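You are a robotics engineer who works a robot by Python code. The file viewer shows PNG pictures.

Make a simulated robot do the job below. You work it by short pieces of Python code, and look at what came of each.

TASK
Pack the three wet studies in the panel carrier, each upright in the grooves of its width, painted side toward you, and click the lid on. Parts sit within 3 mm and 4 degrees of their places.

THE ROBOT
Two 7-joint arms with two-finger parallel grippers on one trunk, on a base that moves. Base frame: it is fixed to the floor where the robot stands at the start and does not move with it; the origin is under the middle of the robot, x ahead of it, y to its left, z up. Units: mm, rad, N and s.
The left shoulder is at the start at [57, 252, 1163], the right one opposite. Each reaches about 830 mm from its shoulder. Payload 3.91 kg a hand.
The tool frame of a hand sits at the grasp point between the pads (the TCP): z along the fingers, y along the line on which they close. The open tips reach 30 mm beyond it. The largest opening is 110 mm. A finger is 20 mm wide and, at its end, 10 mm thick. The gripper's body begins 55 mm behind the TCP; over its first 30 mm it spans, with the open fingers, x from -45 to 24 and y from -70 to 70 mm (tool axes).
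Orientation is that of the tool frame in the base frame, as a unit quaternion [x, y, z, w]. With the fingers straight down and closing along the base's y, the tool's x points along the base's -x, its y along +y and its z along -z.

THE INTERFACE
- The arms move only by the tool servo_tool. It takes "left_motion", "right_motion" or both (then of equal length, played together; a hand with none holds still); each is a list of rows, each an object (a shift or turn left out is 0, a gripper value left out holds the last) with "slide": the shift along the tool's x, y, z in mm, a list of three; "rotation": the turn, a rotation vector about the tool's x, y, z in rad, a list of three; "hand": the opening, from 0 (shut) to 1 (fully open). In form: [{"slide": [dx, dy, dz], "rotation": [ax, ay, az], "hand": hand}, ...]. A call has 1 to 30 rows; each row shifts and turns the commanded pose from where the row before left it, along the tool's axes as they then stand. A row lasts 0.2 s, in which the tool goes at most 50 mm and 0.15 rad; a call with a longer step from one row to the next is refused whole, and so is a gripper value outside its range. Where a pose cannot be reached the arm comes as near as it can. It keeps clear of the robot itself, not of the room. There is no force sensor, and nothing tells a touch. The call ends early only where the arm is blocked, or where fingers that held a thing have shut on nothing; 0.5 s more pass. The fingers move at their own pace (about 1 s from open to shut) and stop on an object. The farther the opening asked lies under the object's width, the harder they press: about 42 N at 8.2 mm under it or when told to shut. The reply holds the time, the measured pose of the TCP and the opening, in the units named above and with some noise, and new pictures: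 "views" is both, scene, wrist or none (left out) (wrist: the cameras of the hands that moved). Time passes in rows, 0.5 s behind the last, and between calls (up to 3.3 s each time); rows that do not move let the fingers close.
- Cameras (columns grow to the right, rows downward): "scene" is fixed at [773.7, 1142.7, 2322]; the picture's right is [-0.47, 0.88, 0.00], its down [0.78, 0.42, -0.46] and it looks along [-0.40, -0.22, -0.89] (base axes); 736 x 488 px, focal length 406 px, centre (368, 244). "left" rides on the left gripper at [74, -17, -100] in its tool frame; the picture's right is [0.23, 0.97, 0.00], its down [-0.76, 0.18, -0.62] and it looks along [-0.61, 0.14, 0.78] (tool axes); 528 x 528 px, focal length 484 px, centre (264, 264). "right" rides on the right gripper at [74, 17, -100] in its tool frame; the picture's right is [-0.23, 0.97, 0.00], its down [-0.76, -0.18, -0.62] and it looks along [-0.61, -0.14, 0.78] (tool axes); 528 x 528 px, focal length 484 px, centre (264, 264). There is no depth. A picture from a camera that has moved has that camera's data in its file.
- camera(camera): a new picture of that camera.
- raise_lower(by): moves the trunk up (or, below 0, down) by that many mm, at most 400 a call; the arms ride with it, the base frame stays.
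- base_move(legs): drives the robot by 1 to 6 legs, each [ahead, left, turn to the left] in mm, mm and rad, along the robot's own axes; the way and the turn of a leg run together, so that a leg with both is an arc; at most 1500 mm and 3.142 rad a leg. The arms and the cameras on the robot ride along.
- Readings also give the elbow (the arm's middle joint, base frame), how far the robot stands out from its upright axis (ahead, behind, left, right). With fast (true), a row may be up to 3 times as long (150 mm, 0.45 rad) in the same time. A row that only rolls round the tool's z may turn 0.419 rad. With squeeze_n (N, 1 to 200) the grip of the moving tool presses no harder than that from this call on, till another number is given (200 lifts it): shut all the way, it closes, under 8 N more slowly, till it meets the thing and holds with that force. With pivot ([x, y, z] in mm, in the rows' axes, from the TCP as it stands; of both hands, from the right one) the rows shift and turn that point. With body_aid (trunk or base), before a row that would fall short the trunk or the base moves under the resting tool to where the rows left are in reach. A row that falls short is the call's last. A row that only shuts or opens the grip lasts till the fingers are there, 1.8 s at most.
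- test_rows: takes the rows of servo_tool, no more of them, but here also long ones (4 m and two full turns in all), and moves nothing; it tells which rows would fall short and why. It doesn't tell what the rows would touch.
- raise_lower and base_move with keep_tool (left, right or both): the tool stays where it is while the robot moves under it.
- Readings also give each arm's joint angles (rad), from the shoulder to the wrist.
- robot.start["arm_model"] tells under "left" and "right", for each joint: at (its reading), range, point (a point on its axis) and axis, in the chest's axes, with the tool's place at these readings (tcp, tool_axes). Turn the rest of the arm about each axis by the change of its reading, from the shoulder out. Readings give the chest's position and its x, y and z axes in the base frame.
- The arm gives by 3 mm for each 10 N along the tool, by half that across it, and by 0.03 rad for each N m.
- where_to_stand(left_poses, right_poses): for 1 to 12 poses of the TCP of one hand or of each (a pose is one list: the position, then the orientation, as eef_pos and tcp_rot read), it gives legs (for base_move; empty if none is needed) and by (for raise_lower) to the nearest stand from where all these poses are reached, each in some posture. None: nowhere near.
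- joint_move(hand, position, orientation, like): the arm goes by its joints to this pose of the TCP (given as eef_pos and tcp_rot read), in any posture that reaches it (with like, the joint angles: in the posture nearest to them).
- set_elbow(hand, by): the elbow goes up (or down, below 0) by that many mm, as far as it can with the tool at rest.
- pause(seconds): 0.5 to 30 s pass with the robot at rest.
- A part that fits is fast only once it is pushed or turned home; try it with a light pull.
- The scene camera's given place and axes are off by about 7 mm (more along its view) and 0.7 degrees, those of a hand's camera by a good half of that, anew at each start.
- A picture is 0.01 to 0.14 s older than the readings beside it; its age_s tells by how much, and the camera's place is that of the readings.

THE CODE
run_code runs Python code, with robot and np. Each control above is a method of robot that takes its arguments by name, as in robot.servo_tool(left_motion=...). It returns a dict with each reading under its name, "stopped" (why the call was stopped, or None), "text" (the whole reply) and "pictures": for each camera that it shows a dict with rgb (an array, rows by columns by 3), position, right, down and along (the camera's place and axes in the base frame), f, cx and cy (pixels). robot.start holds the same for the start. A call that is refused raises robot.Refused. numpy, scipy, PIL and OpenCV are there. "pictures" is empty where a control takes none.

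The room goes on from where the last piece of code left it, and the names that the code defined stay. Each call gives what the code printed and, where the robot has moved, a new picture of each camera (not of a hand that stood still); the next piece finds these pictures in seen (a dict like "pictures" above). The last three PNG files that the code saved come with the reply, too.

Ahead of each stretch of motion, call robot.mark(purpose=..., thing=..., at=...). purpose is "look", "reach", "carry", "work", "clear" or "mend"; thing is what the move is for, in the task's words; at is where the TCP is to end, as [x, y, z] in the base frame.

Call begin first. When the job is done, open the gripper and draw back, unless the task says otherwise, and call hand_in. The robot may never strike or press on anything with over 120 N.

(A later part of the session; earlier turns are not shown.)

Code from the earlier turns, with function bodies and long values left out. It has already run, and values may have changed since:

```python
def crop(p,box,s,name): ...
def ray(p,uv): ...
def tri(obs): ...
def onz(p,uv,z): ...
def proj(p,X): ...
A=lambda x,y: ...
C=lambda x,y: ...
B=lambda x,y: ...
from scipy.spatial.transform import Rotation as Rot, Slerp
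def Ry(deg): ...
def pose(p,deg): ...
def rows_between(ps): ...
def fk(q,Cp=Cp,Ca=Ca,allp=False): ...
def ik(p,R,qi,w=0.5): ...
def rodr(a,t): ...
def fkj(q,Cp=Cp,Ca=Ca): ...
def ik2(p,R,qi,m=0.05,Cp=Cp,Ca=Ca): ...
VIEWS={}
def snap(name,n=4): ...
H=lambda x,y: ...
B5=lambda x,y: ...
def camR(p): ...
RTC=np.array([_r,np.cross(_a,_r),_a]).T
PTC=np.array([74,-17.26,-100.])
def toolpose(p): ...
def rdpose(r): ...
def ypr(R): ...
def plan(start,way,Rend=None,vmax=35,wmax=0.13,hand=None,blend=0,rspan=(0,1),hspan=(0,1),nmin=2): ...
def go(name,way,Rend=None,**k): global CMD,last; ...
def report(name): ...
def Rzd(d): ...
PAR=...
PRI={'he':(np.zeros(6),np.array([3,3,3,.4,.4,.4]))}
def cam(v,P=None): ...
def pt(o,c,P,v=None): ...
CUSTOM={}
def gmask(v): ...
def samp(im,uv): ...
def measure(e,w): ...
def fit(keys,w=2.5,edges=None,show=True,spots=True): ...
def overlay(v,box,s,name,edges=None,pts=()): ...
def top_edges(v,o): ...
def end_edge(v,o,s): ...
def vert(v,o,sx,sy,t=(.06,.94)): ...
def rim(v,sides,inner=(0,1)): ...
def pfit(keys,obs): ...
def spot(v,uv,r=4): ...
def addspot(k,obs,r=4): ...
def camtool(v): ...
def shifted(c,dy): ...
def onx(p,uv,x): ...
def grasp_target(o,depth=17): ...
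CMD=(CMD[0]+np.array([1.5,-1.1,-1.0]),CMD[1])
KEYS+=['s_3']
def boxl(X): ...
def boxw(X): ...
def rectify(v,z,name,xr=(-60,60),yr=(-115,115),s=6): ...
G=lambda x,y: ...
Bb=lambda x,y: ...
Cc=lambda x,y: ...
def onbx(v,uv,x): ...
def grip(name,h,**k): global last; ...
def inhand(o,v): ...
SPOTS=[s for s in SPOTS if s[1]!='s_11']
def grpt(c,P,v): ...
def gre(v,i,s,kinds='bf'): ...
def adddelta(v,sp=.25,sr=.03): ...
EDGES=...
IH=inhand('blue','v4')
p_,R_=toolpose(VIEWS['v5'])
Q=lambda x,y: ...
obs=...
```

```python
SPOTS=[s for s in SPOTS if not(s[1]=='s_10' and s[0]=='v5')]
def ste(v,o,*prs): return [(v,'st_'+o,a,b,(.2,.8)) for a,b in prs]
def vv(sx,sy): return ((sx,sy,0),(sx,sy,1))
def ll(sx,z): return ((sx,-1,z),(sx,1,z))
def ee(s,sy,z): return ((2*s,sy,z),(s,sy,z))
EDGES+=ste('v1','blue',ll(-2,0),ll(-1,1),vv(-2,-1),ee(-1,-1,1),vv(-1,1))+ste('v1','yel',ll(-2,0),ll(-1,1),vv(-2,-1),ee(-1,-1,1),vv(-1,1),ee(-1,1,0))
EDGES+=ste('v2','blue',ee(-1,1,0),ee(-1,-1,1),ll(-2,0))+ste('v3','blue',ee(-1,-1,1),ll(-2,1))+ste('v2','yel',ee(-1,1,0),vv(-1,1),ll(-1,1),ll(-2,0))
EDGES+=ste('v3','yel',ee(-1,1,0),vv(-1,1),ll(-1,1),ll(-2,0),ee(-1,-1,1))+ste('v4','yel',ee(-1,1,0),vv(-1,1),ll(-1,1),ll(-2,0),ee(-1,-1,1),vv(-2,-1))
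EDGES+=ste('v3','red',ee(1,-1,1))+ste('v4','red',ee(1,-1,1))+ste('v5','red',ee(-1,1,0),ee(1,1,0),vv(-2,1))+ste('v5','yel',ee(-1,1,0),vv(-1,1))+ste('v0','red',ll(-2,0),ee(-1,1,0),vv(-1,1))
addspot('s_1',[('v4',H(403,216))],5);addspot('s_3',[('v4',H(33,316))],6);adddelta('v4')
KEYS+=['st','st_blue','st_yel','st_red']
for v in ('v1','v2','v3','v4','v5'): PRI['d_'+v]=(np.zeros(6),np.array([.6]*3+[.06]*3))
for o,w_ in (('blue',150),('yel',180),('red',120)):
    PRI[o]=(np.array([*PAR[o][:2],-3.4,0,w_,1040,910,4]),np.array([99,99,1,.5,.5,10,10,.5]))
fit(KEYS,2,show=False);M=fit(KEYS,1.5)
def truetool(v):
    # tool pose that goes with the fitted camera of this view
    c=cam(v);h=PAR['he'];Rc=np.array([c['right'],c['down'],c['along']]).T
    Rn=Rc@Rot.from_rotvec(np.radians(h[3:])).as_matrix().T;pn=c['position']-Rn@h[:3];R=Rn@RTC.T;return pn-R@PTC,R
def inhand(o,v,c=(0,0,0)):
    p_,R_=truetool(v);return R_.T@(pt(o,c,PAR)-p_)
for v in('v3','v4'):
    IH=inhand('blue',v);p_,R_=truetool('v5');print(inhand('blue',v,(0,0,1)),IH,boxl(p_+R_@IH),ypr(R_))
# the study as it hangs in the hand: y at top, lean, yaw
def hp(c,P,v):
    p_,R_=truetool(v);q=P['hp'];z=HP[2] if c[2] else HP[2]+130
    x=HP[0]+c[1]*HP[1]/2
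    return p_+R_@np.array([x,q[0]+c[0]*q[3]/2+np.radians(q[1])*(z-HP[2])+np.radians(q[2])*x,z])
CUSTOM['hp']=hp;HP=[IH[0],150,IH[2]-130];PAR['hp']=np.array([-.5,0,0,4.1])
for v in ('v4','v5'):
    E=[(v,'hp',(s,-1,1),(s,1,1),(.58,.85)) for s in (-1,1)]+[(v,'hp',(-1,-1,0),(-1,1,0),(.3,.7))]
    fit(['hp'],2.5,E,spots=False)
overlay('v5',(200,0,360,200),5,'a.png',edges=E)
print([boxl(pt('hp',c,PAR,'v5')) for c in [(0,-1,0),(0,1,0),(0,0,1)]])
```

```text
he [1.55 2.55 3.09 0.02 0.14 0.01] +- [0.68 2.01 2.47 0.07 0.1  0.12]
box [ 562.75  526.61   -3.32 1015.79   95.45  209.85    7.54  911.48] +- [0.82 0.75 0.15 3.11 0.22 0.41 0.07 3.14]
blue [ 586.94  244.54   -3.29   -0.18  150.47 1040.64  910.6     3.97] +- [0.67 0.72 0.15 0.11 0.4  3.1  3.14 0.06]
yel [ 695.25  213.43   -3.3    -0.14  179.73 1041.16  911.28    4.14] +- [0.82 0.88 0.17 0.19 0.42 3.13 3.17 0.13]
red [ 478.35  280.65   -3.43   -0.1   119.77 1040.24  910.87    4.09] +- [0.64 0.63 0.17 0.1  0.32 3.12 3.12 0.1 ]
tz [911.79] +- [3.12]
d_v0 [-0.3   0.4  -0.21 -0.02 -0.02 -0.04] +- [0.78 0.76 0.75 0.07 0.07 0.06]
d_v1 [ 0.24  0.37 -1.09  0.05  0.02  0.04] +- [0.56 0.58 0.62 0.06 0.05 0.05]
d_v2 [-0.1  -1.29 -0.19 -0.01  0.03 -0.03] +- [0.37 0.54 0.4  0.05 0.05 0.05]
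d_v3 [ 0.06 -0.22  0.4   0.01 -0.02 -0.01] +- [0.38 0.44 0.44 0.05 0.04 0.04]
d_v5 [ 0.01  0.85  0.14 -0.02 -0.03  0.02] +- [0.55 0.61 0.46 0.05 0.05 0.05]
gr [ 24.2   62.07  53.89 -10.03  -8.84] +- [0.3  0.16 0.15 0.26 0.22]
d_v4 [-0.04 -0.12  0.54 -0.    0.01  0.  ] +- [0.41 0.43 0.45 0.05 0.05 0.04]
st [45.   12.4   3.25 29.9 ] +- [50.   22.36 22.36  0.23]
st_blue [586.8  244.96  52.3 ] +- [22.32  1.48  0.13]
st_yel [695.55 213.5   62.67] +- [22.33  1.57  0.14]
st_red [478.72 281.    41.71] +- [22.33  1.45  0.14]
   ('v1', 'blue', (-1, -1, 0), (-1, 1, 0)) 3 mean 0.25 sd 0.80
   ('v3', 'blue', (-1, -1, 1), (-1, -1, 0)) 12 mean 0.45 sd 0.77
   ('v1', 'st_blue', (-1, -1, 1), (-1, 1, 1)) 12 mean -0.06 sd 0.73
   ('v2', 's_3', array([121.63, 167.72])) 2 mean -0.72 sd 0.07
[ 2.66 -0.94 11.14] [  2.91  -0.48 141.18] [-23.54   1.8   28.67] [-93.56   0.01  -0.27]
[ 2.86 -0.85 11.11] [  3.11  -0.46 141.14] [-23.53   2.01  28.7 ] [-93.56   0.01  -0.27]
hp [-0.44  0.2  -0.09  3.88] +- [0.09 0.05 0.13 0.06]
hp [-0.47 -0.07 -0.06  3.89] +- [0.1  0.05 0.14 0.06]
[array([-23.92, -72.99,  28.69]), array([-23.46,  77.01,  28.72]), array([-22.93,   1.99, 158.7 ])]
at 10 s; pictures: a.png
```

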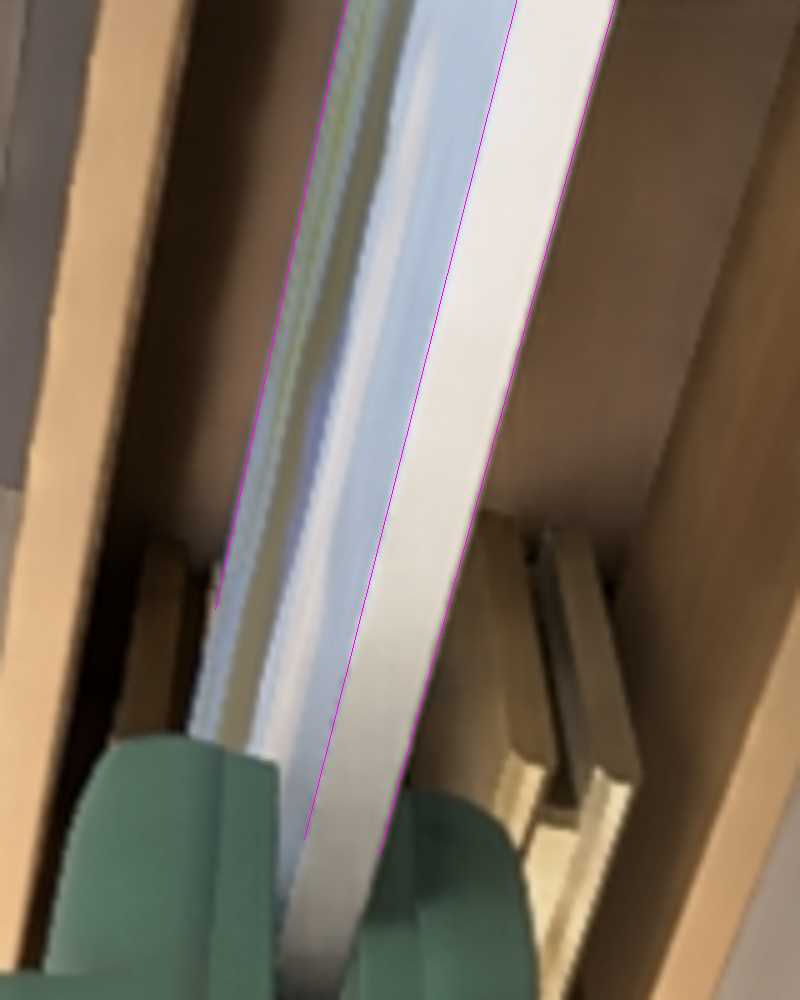

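```python
def aim(v,IH,loc,yaw=None):
    # commanded pose that brings the tool point IH to loc (carrier frame), level
    p_,R_=truetool(v);Rd=Ry((-90+PAR['box'][2]) if yaw is None else yaw);pd=boxw(loc)-Rd@IH
    return CMD[0]+(pd-p_),Rd@R_.T@CMD[1]
IH=np.array([3.0,-0.63,141.15])
T,Rt=aim('v5',IH,[-24.1,0,-3]);print(T,ypr(Rt))
p=go('v6',[T],Rt,vmax=16)
def locate(v,extra=[],spots=[]):
    global EDGES
    adddelta(v,.6,.06);E=extra
    EDGES+=E
    for k,r_ in spots:
        uv=proj(cam(v),np.r_[PAR[k],PAR['tz']])
        if (uv>8).all() and (uv<520).all() and not gmask(v)[int(uv[1]),int(uv[0])]: addspot(k,[(v,uv)],r_)
    fit(['d_'+v],2.5,E,show=False);fit(['d_'+v],1.5,E)
SPL=[('s_2',5),('s_4',6),('s_5',5),('s_6',4),('s_8',3),('s_9',6)]
locate('v6',rim('v6','nf')+gre('v6',1,-1),SPL)
print([boxl(pt('hp',c,PAR,'v6')) for c in [(0,-1,0),(0,1,0),(0,0,1)]])
overlay('v6',(150,0,450,280),4,'a.png')
```

```text
[ 537.89  524.93 1151.88] [-93.14  -0.01   0.27]
v6 t 10.9 stopped None width 2.9 q [1.007, 2.04, -0.45, 1.71, 1.983, -1.695, -1.33]
 cmd [ 537.89  524.93 1151.88] [-93.14  -0.01   0.27]
 cam [ 536.28  526.47 1152.58] [-93.48  -0.02  -0.15]
 rd  [ 535.4  526.  1152.8] [-93.49  -0.    -0.16]
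d_v6 [ 1.38  0.99  0.75  0.07 -0.06 -0.01] +- [0.25 0.26 0.33 0.05 0.04 0.05]
   ('v6', 'box', (-1, -1, 1, 1), (-1, 1, 1, 1)) 15 mean 0.51 sd 0.36
   ('v6', 'box', (1, -1, 1, 0), (1, 1, 1, 0)) 25 mean -0.16 sd 0.60
   ('v2', 's_3', array([121.63, 167.72])) 2 mean -0.72 sd 0.07
[array([-26.25, -74.26,  -4.47]), array([-25.93,  75.74,  -4.36]), array([-25.45,   0.65, 125.58])]
at 11 s; pictures: scene, left, a.png
```

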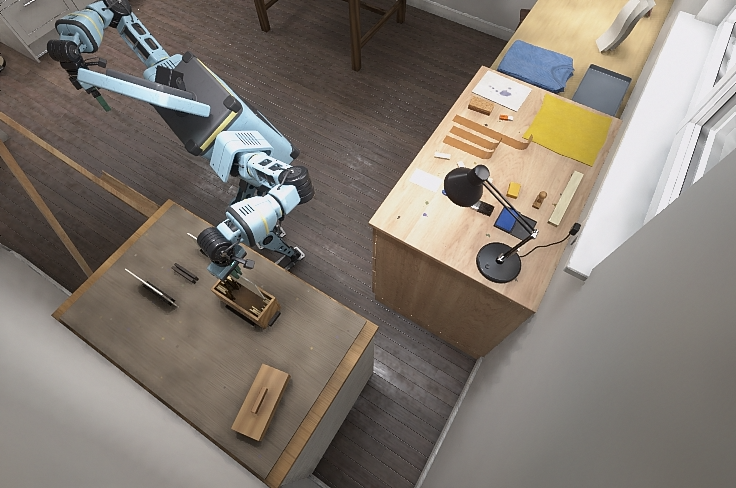

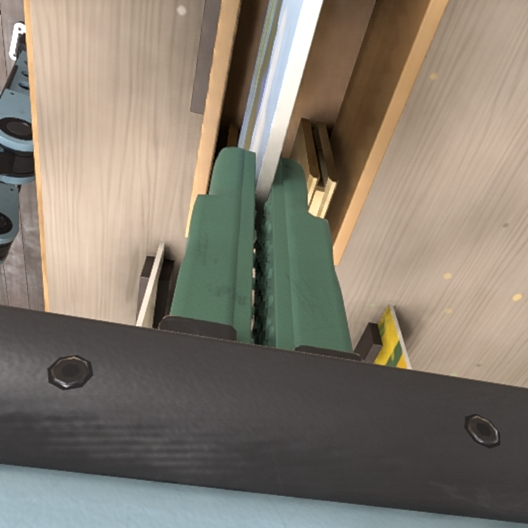

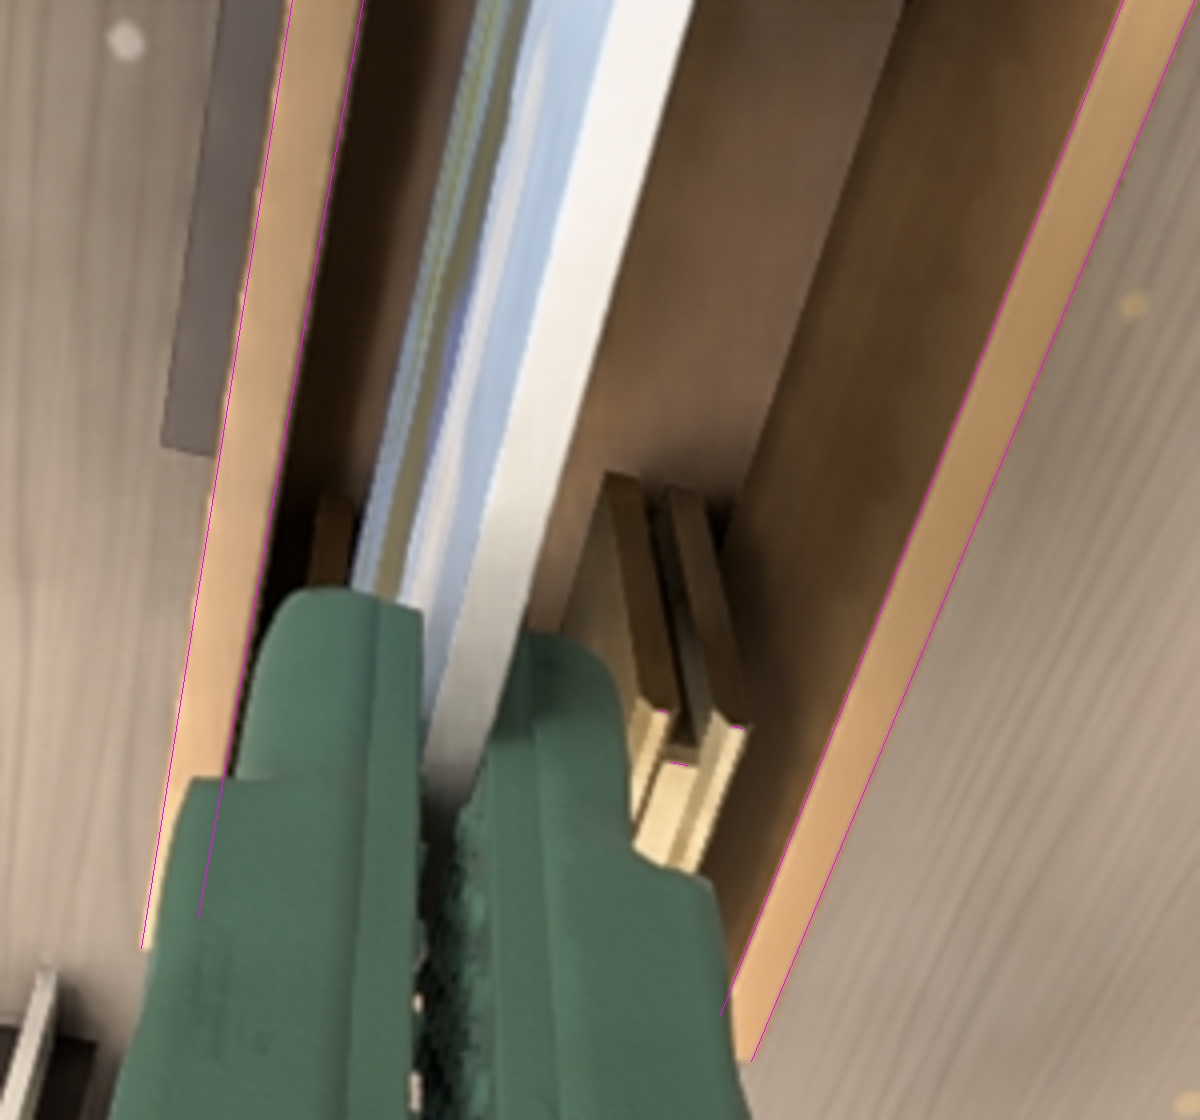

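```python
T,Rt=aim('v6',IH,[-24.3,0,-30]);Rt=CMD[1]
T=CMD[0]+Rzd(PAR['box'][2])@np.array([1.6,-0.6,-28])
p=go('v7',[np.r_[T[:2],CMD[0][2]-3],T],Rt,vmax=8)
def hpe(v): return [(v,'hp',(s,-1,1),(s,1,1),(.58,.85)) for s in (-1,1)]+[(v,'hp',(-1,-1,0),(-1,1,0),(.3,.7))]
def check(v,E=None):
    locate(v,rim(v,'nf')+gre(v,1,-1) if E is None else E,SPL)
    fit(['hp'],2.5,hpe(v),spots=False)
    print([boxl(pt('hp',c,PAR,v)) for c in [(0,-1,0),(0,1,0),(0,0,1)]])
    overlay(v,(150,0,450,280),4,'a.png',edges=EDGES+hpe(v))
check('v7')
```

```text
v7 t 12.6 stopped None width 2.9 q [1.042, 2.025, -0.541, 1.747, 1.957, -1.627, -1.321]
 cmd [ 539.46  524.23 1123.88] [-93.14  -0.01   0.27]
 cam [ 538.9   524.68 1123.76] [-93.37  -0.19   0.03]
 rd  [ 539.5  526.  1124. ] [-93.32  -0.08  -0.08]
d_v7 [ 0.91  0.19 -2.85  0.17 -0.04 -0.  ] +- [0.24 0.28 0.39 0.06 0.05 0.05]
   ('v7', 'box', (-1, -1, 1, 0), (-1, 1, 1, 0)) 6 mean -0.76 sd 0.25
   ('v7', 'box', (-1, -1, 1, 1), (-1, 1, 1, 1)) 15 mean 0.91 sd 0.08
   ('v7', 'box', (1, -1, 1, 0), (1, 1, 1, 0)) 23 mean -0.12 sd 0.62
   ('v2', 's_3', array([121.63, 167.72])) 2 mean -0.72 sd 0.07
hp [-0.56 -0.14  0.04  3.9 ] +- [0.09 0.05 0.13 0.06]
[array([-24.45, -73.23, -30.99]), array([-24.15,  76.77, -31.09]), array([-23.88,   1.85,  98.96])]
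at 13 s; pictures: scene, left, a.png
```

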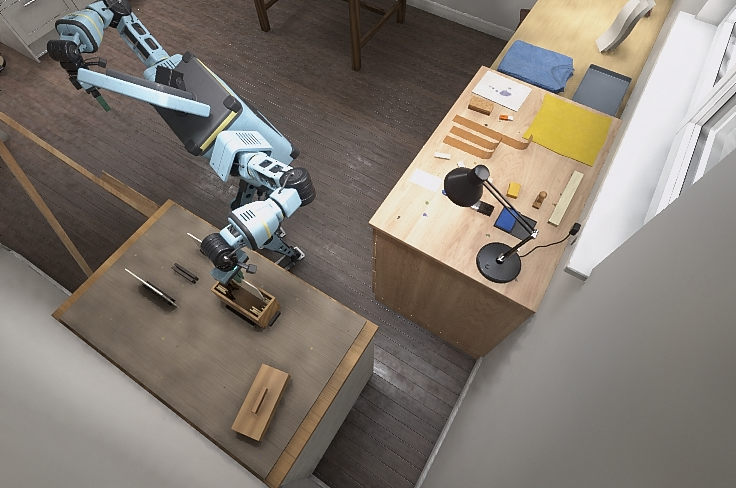

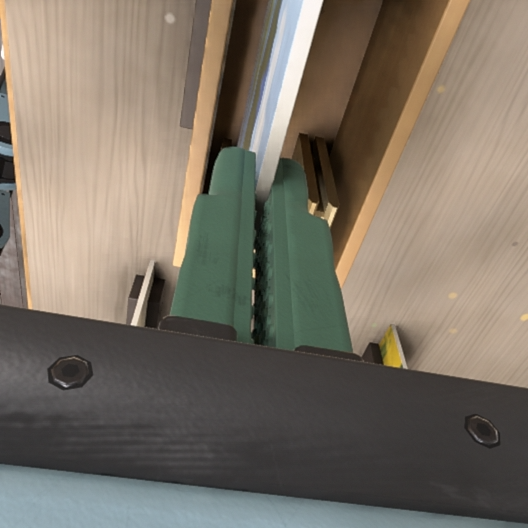

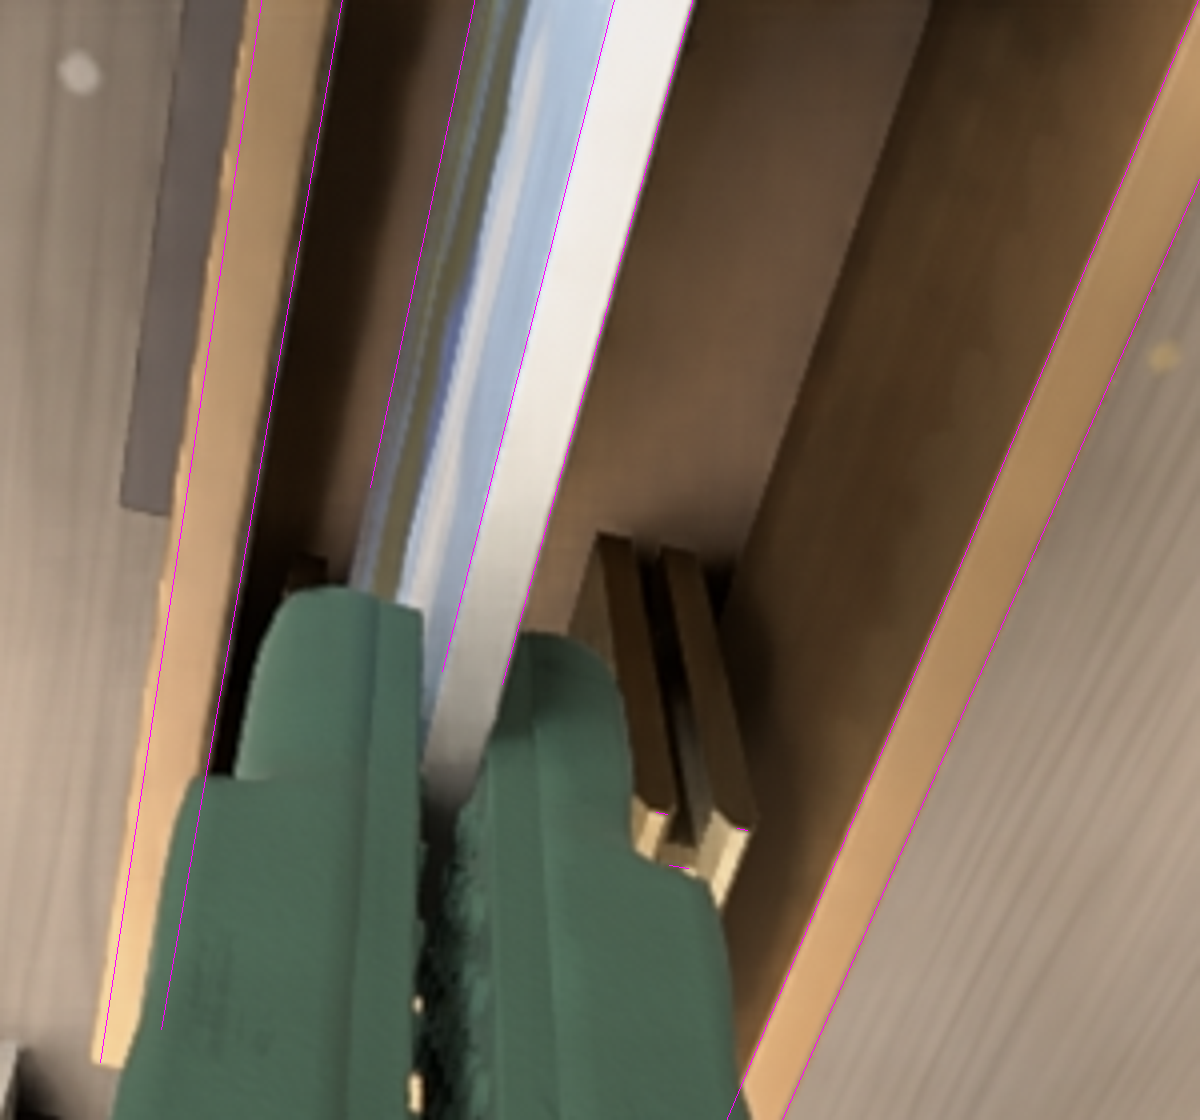

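```python
def locate(v,E,spots=SPL,new=True):
    global EDGES,SPOTS
    if new: adddelta(v,1.,.1);EDGES+=E
    else: PAR['d_'+v]=np.zeros(6);SPOTS=[s for s in SPOTS if s[0]!=v]
    fit(['d_'+v],5,[e for e in E if e[1]=='box'],show=False,spots=False)
    for k,r_ in spots:
        uv=proj(cam(v),np.r_[PAR[k],PAR['tz']])
        if (uv>8).all() and (uv<520).all() and not gmask(v)[int(uv[1]),int(uv[0])]: addspot(k,[(v,uv)],r_+1)
    fit(['d_'+v],3,E,show=False);fit(['d_'+v],1.5,E)
for v in ('v1','v2','v3','v4','v5','v6','v7'): PRI['d_'+v]=(np.zeros(6),np.array([.9]*3+[.08]*3))
addspot('s_12',[('v0',B(601,223))],5);addspot('s_7',[('v5',H(836,126))],6)
addspot('s_12',[('v6',(181.5,10.3))],6);addspot('s_7',[('v6',(433.3,76.3))],6);KEYS+=['s_12','s_7'];SPL+=[('s_12',6),('s_7',5)]
fit(['s_12','s_7'],1,[],show=False)
locate('v7',rim('v7','nf')+gre('v7',1,-1),new=False)
fit(KEYS,1.5)
IH=(inhand('blue','v3')+inhand('blue','v4'))/2;HP=[IH[0],150,IH[2]-130];print(IH)
for v in ('v5','v6','v7'):
    fit(['hp'],2.5,hpe(v),spots=False);print([boxl(pt('hp',c,PAR,v)) for c in [(0,-1,0),(0,1,0),(0,0,1)]])
xi=PAR['box'][4]/2-PAR['box'][6]
print(onbx('v1',G(1000,520),xi),onbx('v0',Bb(880,365),xi),onbx('v7',(150+863/4,200/4),xi))
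```

```text
d_v7 [ 1.57 -0.55 -0.1   0.06 -0.   -0.02] +- [0.22 0.23 0.24 0.05 0.04 0.05]
   ('v7', 'box', (1, -1, 1, 0), (1, 1, 1, 0)) 25 mean -0.02 sd 0.62
   ('v2', 's_3', array([121.63, 167.72])) 2 mean -0.72 sd 0.07
   ('v7', 's_12', array([169.71,  18.44])) 2 mean -0.50 sd 0.39
he [ 1.5   2.25  2.79  0.06  0.21 -0.14] +- [0.79 1.98 2.42 0.07 0.11 0.14]
box [ 561.75  527.18   -3.13 1015.85   95.44  209.83    7.53  911.49] +- [0.95 0.87 0.17 3.01 0.22 0.42 0.05 3.04]
blue [ 586.83  245.13   -3.13   -0.09  150.5  1040.67  910.82    3.97] +- [0.79 0.86 0.18 0.11 0.4  3.01 3.05 0.06]
yel [ 695.24  214.31   -3.13   -0.11  179.78 1041.12  911.12    4.14] +- [0.93 1.05 0.19 0.19 0.41 3.04 3.08 0.13]
red [ 478.12  280.93   -3.25   -0.08  119.82 1040.34  910.94    4.09] +- [0.76 0.76 0.19 0.11 0.32 3.03 3.03 0.1 ]
tz [911.6] +- [3.03]
d_v0 [-0.24  0.37 -0.44 -0.03  0.   -0.02] +- [0.87 0.82 0.8  0.08 0.07 0.05]
d_v1 [ 0.52  0.66 -1.2   0.07  0.04  0.06] +- [0.77 0.74 0.69 0.07 0.06 0.05]
d_v2 [-0.31 -1.41 -0.28 -0.06  0.03 -0.04] +- [0.51 0.66 0.49 0.08 0.05 0.05]
d_v3 [-0.03 -0.29  0.41 -0.01 -0.02 -0.02] +- [0.55 0.54 0.53 0.07 0.05 0.05]
d_v5 [-0.88  0.67  0.09 -0.05 -0.03  0.02] +- [0.69 0.57 0.51 0.06 0.05 0.05]
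gr [ 24.2   62.05  53.88 -10.02  -8.89] +- [0.3  0.17 0.15 0.25 0.22]
d_v4 [-0.16 -0.14  0.59 -0.    0.01 -0.01] +- [0.59 0.54 0.54 0.07 0.07 0.05]
st [45.   12.49  3.27 29.87] +- [50.   22.37 22.37  0.22]
st_blue [586.7  245.43  52.34] +- [22.33  1.5   0.13]
st_yel [695.54 214.34  62.7 ] +- [22.33  1.61  0.14]
st_red [478.58 281.15  41.77] +- [22.33  1.45  0.14]
d_v6 [ 0.52  0.71  1.14  0.04 -0.04  0.02] +- [0.68 0.56 0.54 0.06 0.05 0.06]
d_v7 [ 0.65 -0.73 -0.17  0.03  0.   -0.02] +- [0.67 0.56 0.5  0.06 0.05 0.06]
   ('v1', 'blue', (-1, -1, 0), (-1, 1, 0)) 3 mean 0.23 sd 0.83
   ('v3', 'blue', (-1, -1, 1), (-1, -1, 0)) 13 mean 0.27 sd 0.62
   ('v1', 'st_blue', (-1, -1, 1), (-1, 1, 1)) 11 mean -0.05 sd 0.77
   ('v6', 'box', (-1, -1, 1, 1), (-1, 1, 1, 1)) 18 mean 0.64 sd 0.65
   ('v7', 'box', (1, -1, 1, 0), (1, 1, 1, 0)) 25 mean -0.06 sd 0.63
   ('v2', 's_3', array([121.63, 167.72])) 2 mean -0.75 sd 0.04
[  3.61  -0.73 140.89]
hp [-0.55 -0.11 -0.18  3.88] +- [0.1  0.05 0.14 0.06]
[array([-24.01, -73.07,  28.87]), array([-23.36,  76.93,  28.83]), array([-22.86,   1.97, 158.85])]
hp [-0.59 -0.07 -0.14  3.88] +- [0.09 0.05 0.13 0.06]
[array([-26.2 , -74.49,  -4.7 ]), array([-25.54,  75.51,  -4.64]), array([-25.32,   0.46, 125.33])]
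hp [-0.61 -0.18 -0.12  3.9 ] +- [0.09 0.05 0.13 0.06]
[array([-23.33, -74.7 , -33.14]), array([-23.05,  75.3 , -33.58]), array([-22.8 ,   0.69,  96.64])]
[ 40.19 -21.19 -95.71] [ 40.19 -44.13 -96.61] [ 40.19   4.43 -96.61]
at 13 s; pictures: none, as the robot has not moved
```

```python
T=CMD[0]+Rzd(PAR['box'][2])@np.array([-0.7,-0.2,-62.8])
p=go('v8',[T],None,vmax=16)
check('v8',rim('v8','nf')+gre('v8',1,-1,'f'))
```

```text
v8 t 14.0 stopped None width 2.9 q [1.079, 2.009, -0.73, 1.822, 1.899, -1.463, -1.304]
 cmd [ 538.75  524.07 1061.08] [-93.14  -0.01   0.27]
 cam [ 537.91  525.02 1060.89] [-93.3   -0.11   0.14]
 rd  [ 536.7  525.7 1060.8] [-93.32  -0.08   0.08]
d_v8 [ 1.31 -0.54  0.39 -0.1  -0.05  0.01] +- [0.16 0.32 0.19 0.08 0.04 0.05]
   ('v8', 'box', (1, -1, 1, 0), (1, 1, 1, 0)) 24 mean 0.48 sd 0.53
   ('v2', 's_3', array([121.63, 167.72])) 2 mean -0.75 sd 0.04
   ('v8', 's_7', array([475.02, 129.59])) 2 mean -0.55 sd 0.46
hp [-0.6  -0.14 -0.13  3.93] +- [0.09 0.05 0.14 0.06]
[array([-23.22, -75.07, -96.12]), array([-23.01,  74.93, -96.67]), array([-23.09,   0.41,  33.6 ])]
at 14 s; pictures: scene, left, a.png
```

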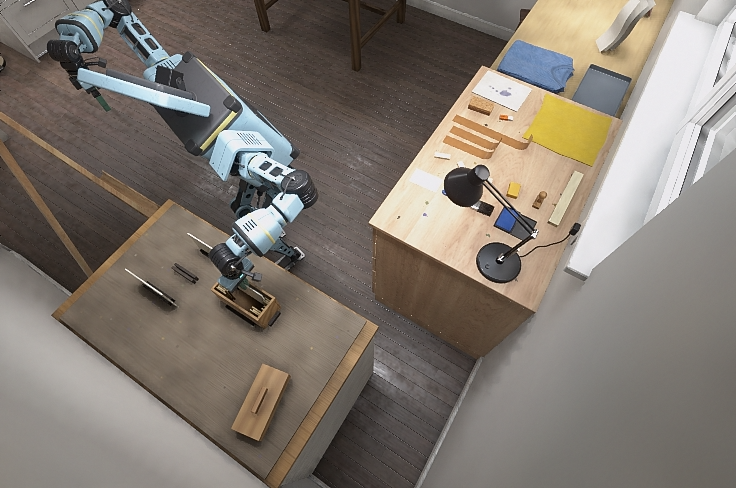

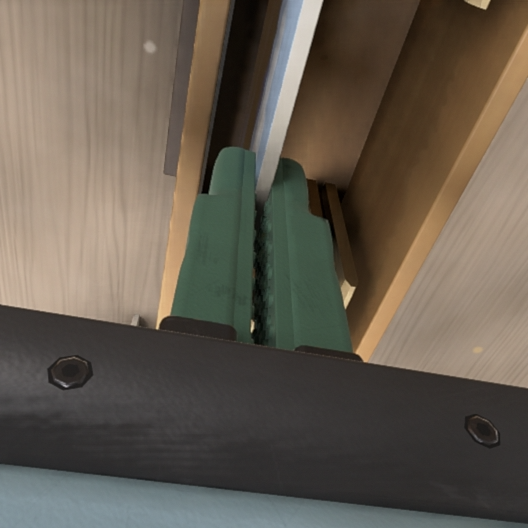

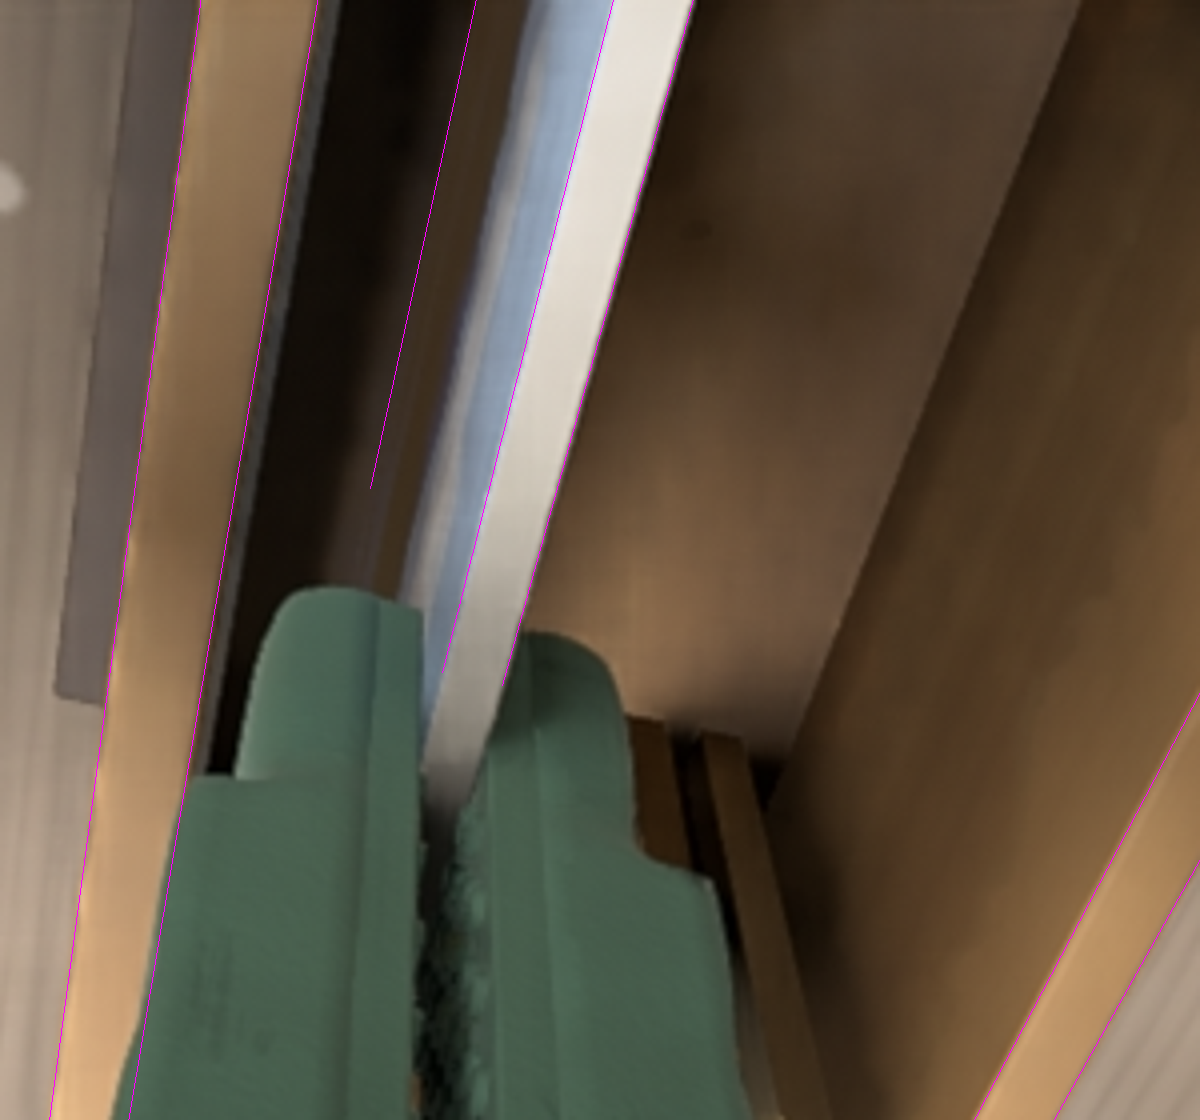

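```python
robot.mark(purpose='clear',thing='blue study (150 mm)',at=[float(v) for v in CMD[0]])
p=grip('v9',0.27)
Rg=Ry(-93.2)
FC=np.array([1.5,-0.6,28.5])
T=grasp_target('yel');print(T)
robot.mark(purpose='reach',thing='yellow study (180 mm)',at=[float(v) for v in T])
p=go('v10',[CMD[0]+[0,0,85],T+Rg@np.array([68,0,-108])],Rg,blend=45,vmax=38)
overlay('v9',(0,0,528,400),2,'a.png',edges=rim('v9','nf'))
overlay('v10',(0,0,528,400),2,'b.png',edges=top_edges('v10','yel'))
```

```text
v9 t 14.8 stopped None width 29.8 q [1.079, 2.009, -0.73, 1.822, 1.899, -1.463, -1.304]
 cmd [ 538.75  524.07 1061.08] [-93.14  -0.01   0.27]
 cam [ 537.99  525.02 1060.78] [-93.31  -0.11   0.14]
 rd  [ 536.8  525.6 1060.8] [-93.32  -0.08   0.08]
[ 695.75  212.77 1052.62]
v10 t 17.6 stopped None width 29.8 q [-0.265, 2.382, 0.604, 1.255, 2.218, -1.543, -1.077]
 cmd [ 699.55  280.67 1160.62] [-93.2   0.    0. ]
 cam [ 699.24  282.16 1160.39] [-93.36   0.    -0.38]
 rd  [ 698.6  283.4 1161. ] [-93.24   0.07  -0.25]
at 18 s; pictures: scene, left, a.png, b.png
```

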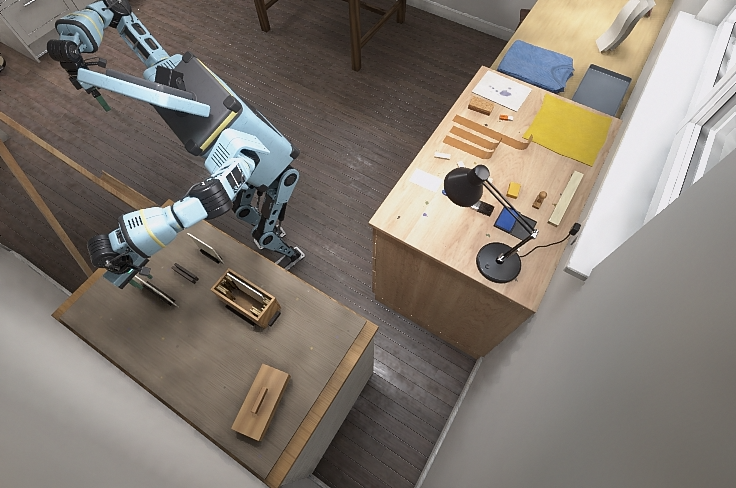

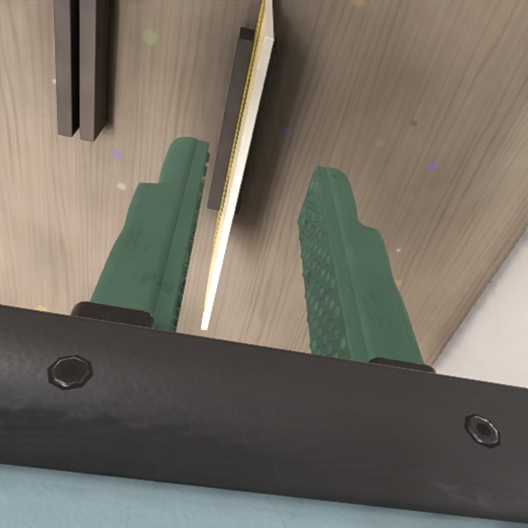

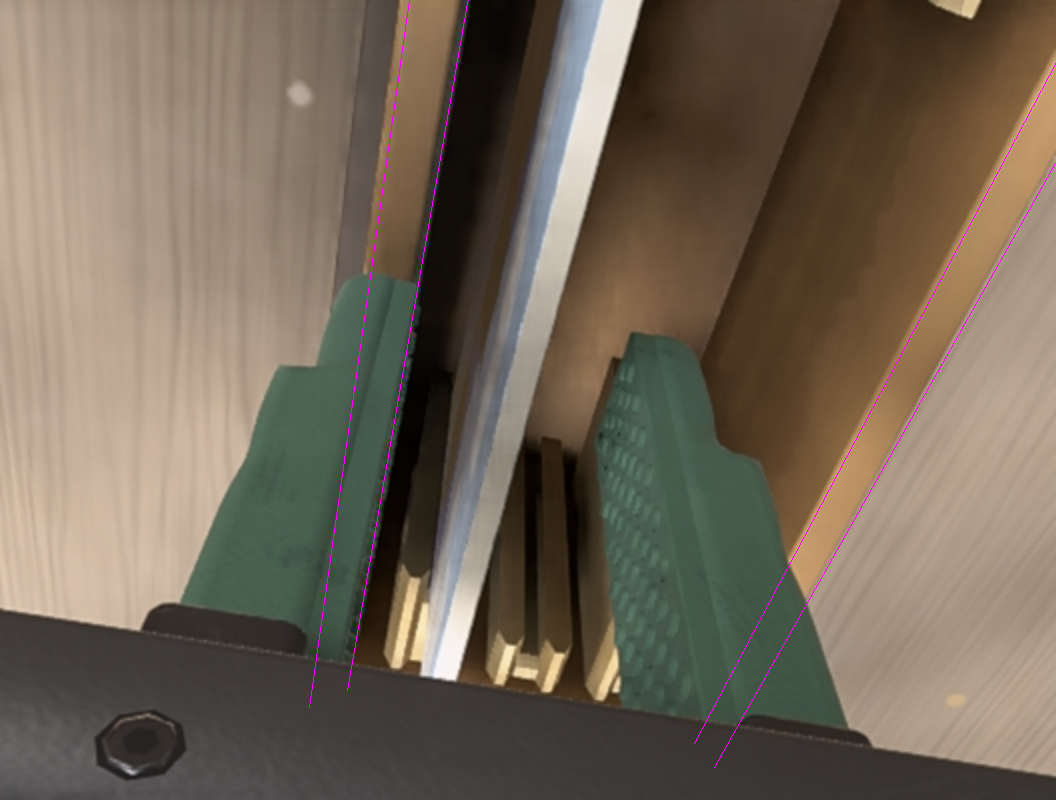

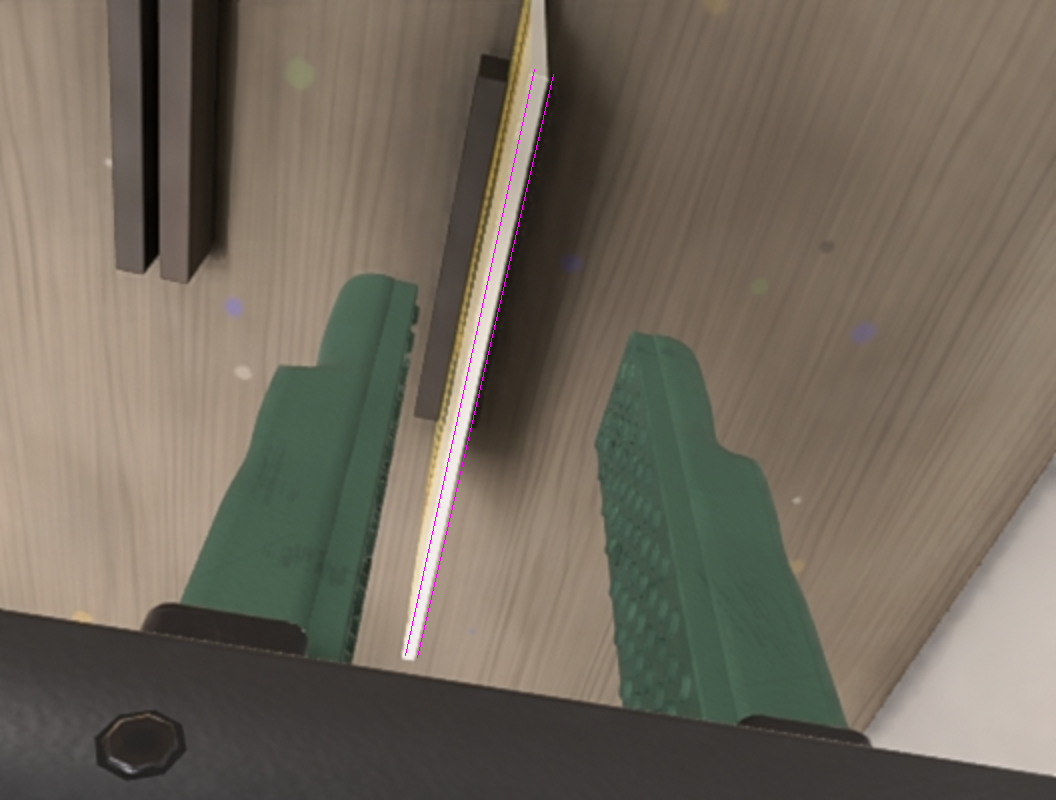

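```python
v='v10';adddelta(v,.9,.08)
addspot('s_8',[(v,H(827,246))],5);addspot('s_9',[(v,H(863,333))],8)
addspot('s_13',[(v,H(300,74)),('v2',H(672,190))],9);addspot('s_14',[(v,H(243,372)),('v3',H(530,487))],7);addspot('s_15',[(v,H(234,307))],6);addspot('s_16',[(v,H(797,500)),('v1',H(200,634))],3);addspot('s_17',[(v,H(572,264))],6);addspot('s_18',[(v,H(760,287))],6)
SPOTS=[s for s in SPOTS if not(s[1]=='s_16' and s[0]=='v1')];addspot('s_16',[('v2',H(1047,547))],3)
new=['s_13','s_14','s_15','s_16','s_17','s_18'];KEYS+=new
fit(['d_v10']+new,1,[],show=False)
E=top_edges(v,'yel')+end_edge(v,'yel',-1)+end_edge(v,'yel',1)+vert(v,'yel',1,1,(.05,.5))+ste(v,'yel',ee(-1,1,0),ee(-1,-1,1),ll(-2,1))+ste(v,'blue',ee(-1,-1,1),ee(1,-1,1),ll(-2,1))
EDGES+=E
fit(['d_v10']+new,2.5,E,show=False);fit(KEYS,1.5,show=False)
for k in ('he','yel','st_yel','d_v10','box'): print(k,PAR[k])
T=grasp_target('yel');p_,R_=truetool(v);print(T,p_,ypr(R_))
p=go('v11',[T+[0,0,62],T],Ry(-90+PAR['yel'][2]),blend=35,vmax=28)
overlay('v11',(0,0,528,400),2,'a.png',edges=top_edges('v11','yel'))
```

```text
he [ 1.54  2.11  2.98  0.07  0.17 -0.17]
yel [ 694.71  214.33   -3.05   -0.06  179.99 1041.22  911.39    4.12]
st_yel [695.14 214.44  62.61]
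d_v10 [ 0.63 -0.19 -0.25  0.09  0.03 -0.  ]
box [ 561.34  527.     -3.12 1015.94   95.36  209.65    7.54  911.57]
[ 695.22  212.8  1052.72] [ 699.84  282.73 1160.34] [-93.34   0.1   -0.38]
v11 t 19.5 stopped None width 29.8 q [-0.492, 2.393, 0.738, 1.41, 2.101, -1.339, -0.859]
 cmd [ 695.22  212.8  1052.72] [-93.05   0.     0.  ]
 cam [ 693.77  212.87 1054.07] [-93.43  -0.03  -0.25]
 rd  [ 693.1  213.8 1054.5] [-93.24  -0.    -0.16]
at 19 s; pictures: scene, left, a.png
```

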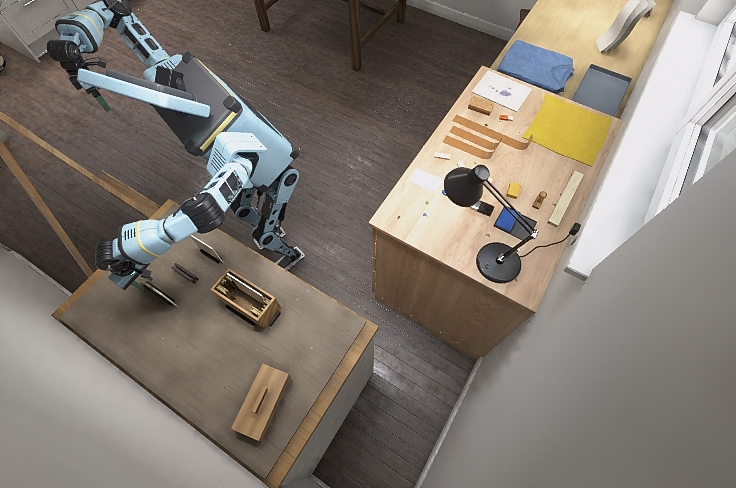

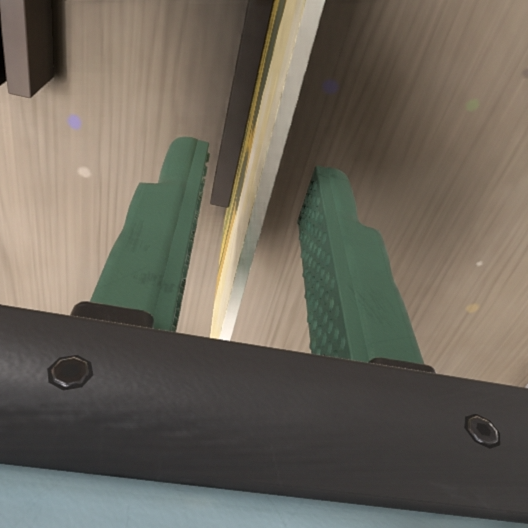

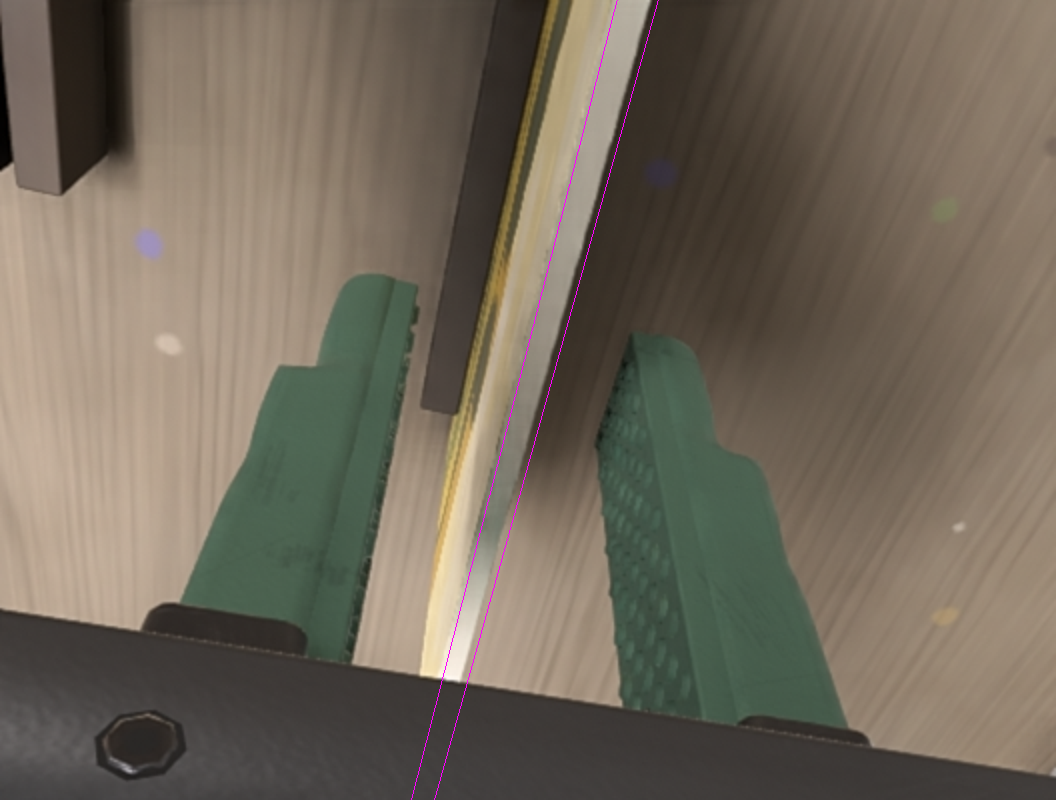

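```python
p=grip('v12',0.0)
for v in ('v11','v12'):
    adddelta(v,.9,.08)
    for k,uv,r_ in [('s_14',(168,344),8),('s_15',(149,243),9),('s_17',(660,173),10),('s_18',(945,210),8),('s_16',(959,527),4)]: addspot(k,[(v,H(*uv))],r_)
    fit(['d_'+v],1,[],show=False)
    EDGES+=ste(v,'blue',ee(1,-1,1),ll(2,1))
EDGES+=top_edges('v11','yel')+ste('v11','yel',ee(-1,-1,1),ll(-2,1))
fit(KEYS,2,show=False)
for k in ('he','yel','d_v11','d_v12','box'): print(k,PAR[k])
for v in ('v11','v12'): print(inhand('yel',v),inhand('yel',v,(0,0,1)))
IH=inhand('yel','v12');HP=[IH[0],180,IH[2]-130]
def hpe(v):
    w=HP[1];return [(v,'hp',(s,-1,1),(s,1,1),(.5+12/w,.5+52/w)) for s in (-1,1)]+[(v,'hp',(-1,-1,0),(-1,1,0),(.5-30/w,.5+30/w))]
fit(['hp'],2.5,hpe('v12'),spots=False)
overlay('v12',(0,0,528,400),2,'a.png',edges=hpe('v12'))
```

```text
v12 t 20.0 stopped None width 2.9 q [-0.492, 2.393, 0.738, 1.41, 2.1, -1.339, -0.857]
 cmd [ 695.22  212.8  1052.72] [-93.05   0.     0.  ]
 cam [ 693.87  212.93 1053.91] [-93.42  -0.06  -0.2 ]
 rd  [ 693.3  213.8 1054.4] [-93.24  -0.    -0.16]
he [ 1.68  2.11  3.02  0.06  0.14 -0.15]
yel [ 694.4   214.28   -3.17   -0.03  179.93 1041.21  911.14    3.98]
d_v11 [ 0.38 -0.15  0.52 -0.03  0.05 -0.04]
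d_v12 [ 0.48  0.02  0.38  0.    0.01 -0.03]
box [ 561.28  527.02   -3.16 1016.12   95.3   209.5     7.54  911.77]
[  1.71   0.64 142.46] [ 1.59  0.06 12.39]
[  1.66   0.51 142.48] [ 1.53 -0.04 12.41]
hp [-0.64  0.38 -0.24  3.95] +- [0.11 0.08 0.17 0.06]
at 20 s; pictures: scene, left, a.png
```

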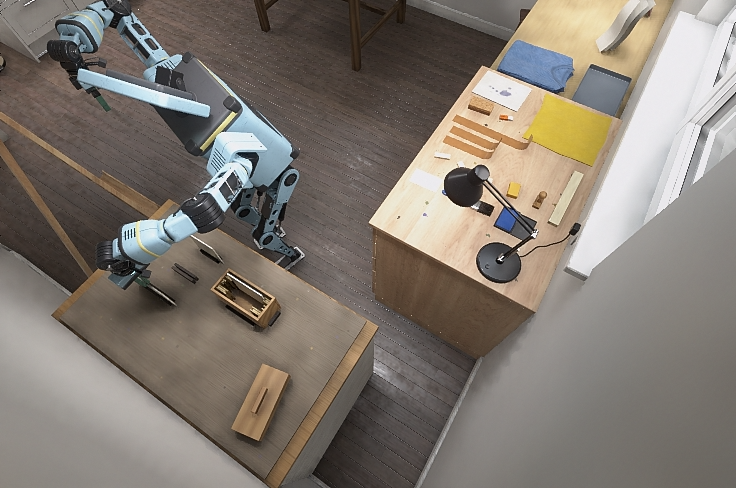

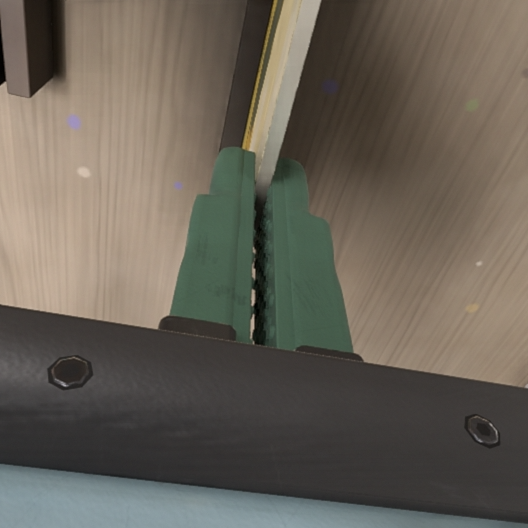

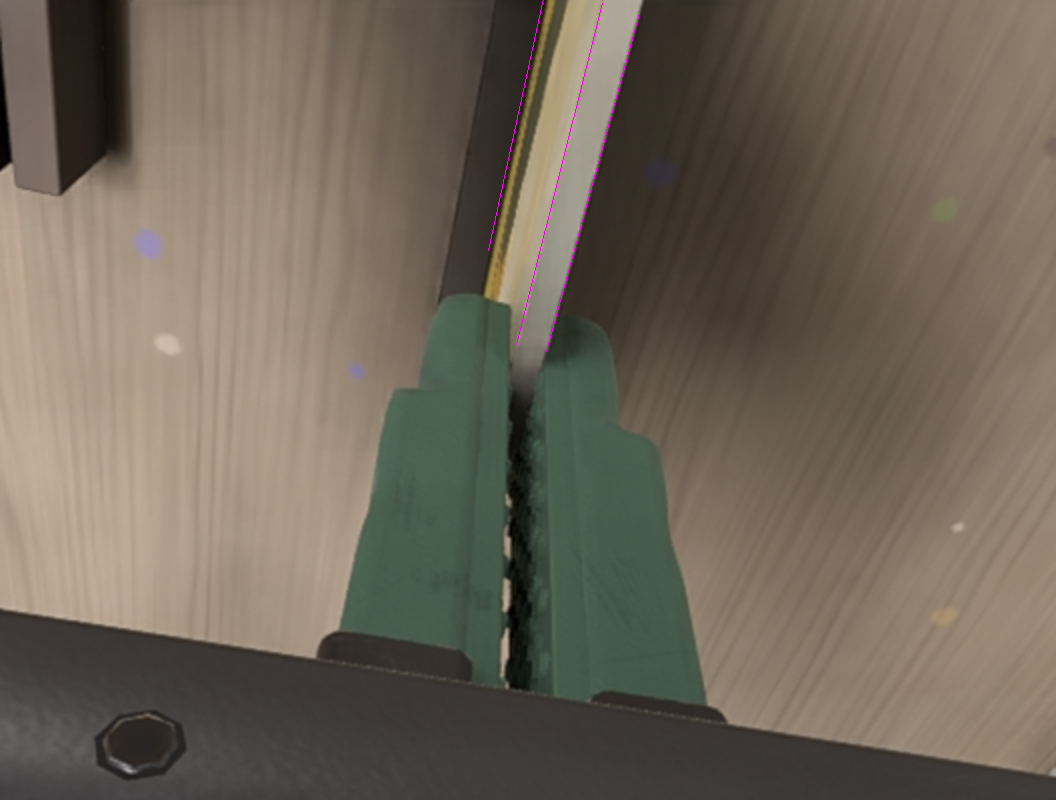

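```python
IH=np.array([1.68,-0.8,142.48])
Rg=Ry(-90+PAR['box'][2]+0.1)
T=boxw([0,-0.7,6])-Rg@IH;print(T)
robot.mark(purpose='carry',thing='yellow study (180 mm)',at=[float(v) for v in boxw([0,0,-96.5])-Rg@IH])
p=go('v13',[np.r_[CMD[0][:2],T[2]+28],T+[0,0,48],T],Rg,blend=[65,24],vmax=34)
check('v13')
```

```text
[ 561.95  524.6  1164.6 ]
v13 t 23.9 stopped None width 2.8 q [0.904, 1.929, -0.255, 1.597, 1.902, -1.808, -1.323]
 cmd [ 561.95  524.6  1164.6 ] [-93.06   0.     0.  ]
 cam [ 560.15  526.6  1163.75] [-93.44  -0.01  -0.2 ]
 rd  [ 561.1  527.7 1163.6] [-93.4   -0.    -0.16]
d_v13 [ 0.32  0.14  0.74 -0.08  0.07  0.01] +- [0.33 0.49 0.3  0.07 0.05 0.07]
   ('v13', 'box', (1, -1, 1, 0), (1, 1, 1, 0)) 22 mean -0.06 sd 0.72
   ('v2', 's_3', array([121.63, 167.72])) 2 mean -0.85 sd 0.03
   ('v2', 's_13', array([331.21,  94.23])) 2 mean 2.86 sd 1.77
hp [-0.54 -0.12 -0.22  3.91] +- [0.1  0.06 0.14 0.06]
   ('v13', 'hp', (-1, -1, 1), (-1, 1, 1)) 24 mean 0.00 sd 0.63
[array([ -1.64, -89.59,   4.87]), array([-1.56, 90.41,  4.64]), array([ -1.06,   0.58, 134.76])]
at 24 s; pictures: scene, left, a.png
```

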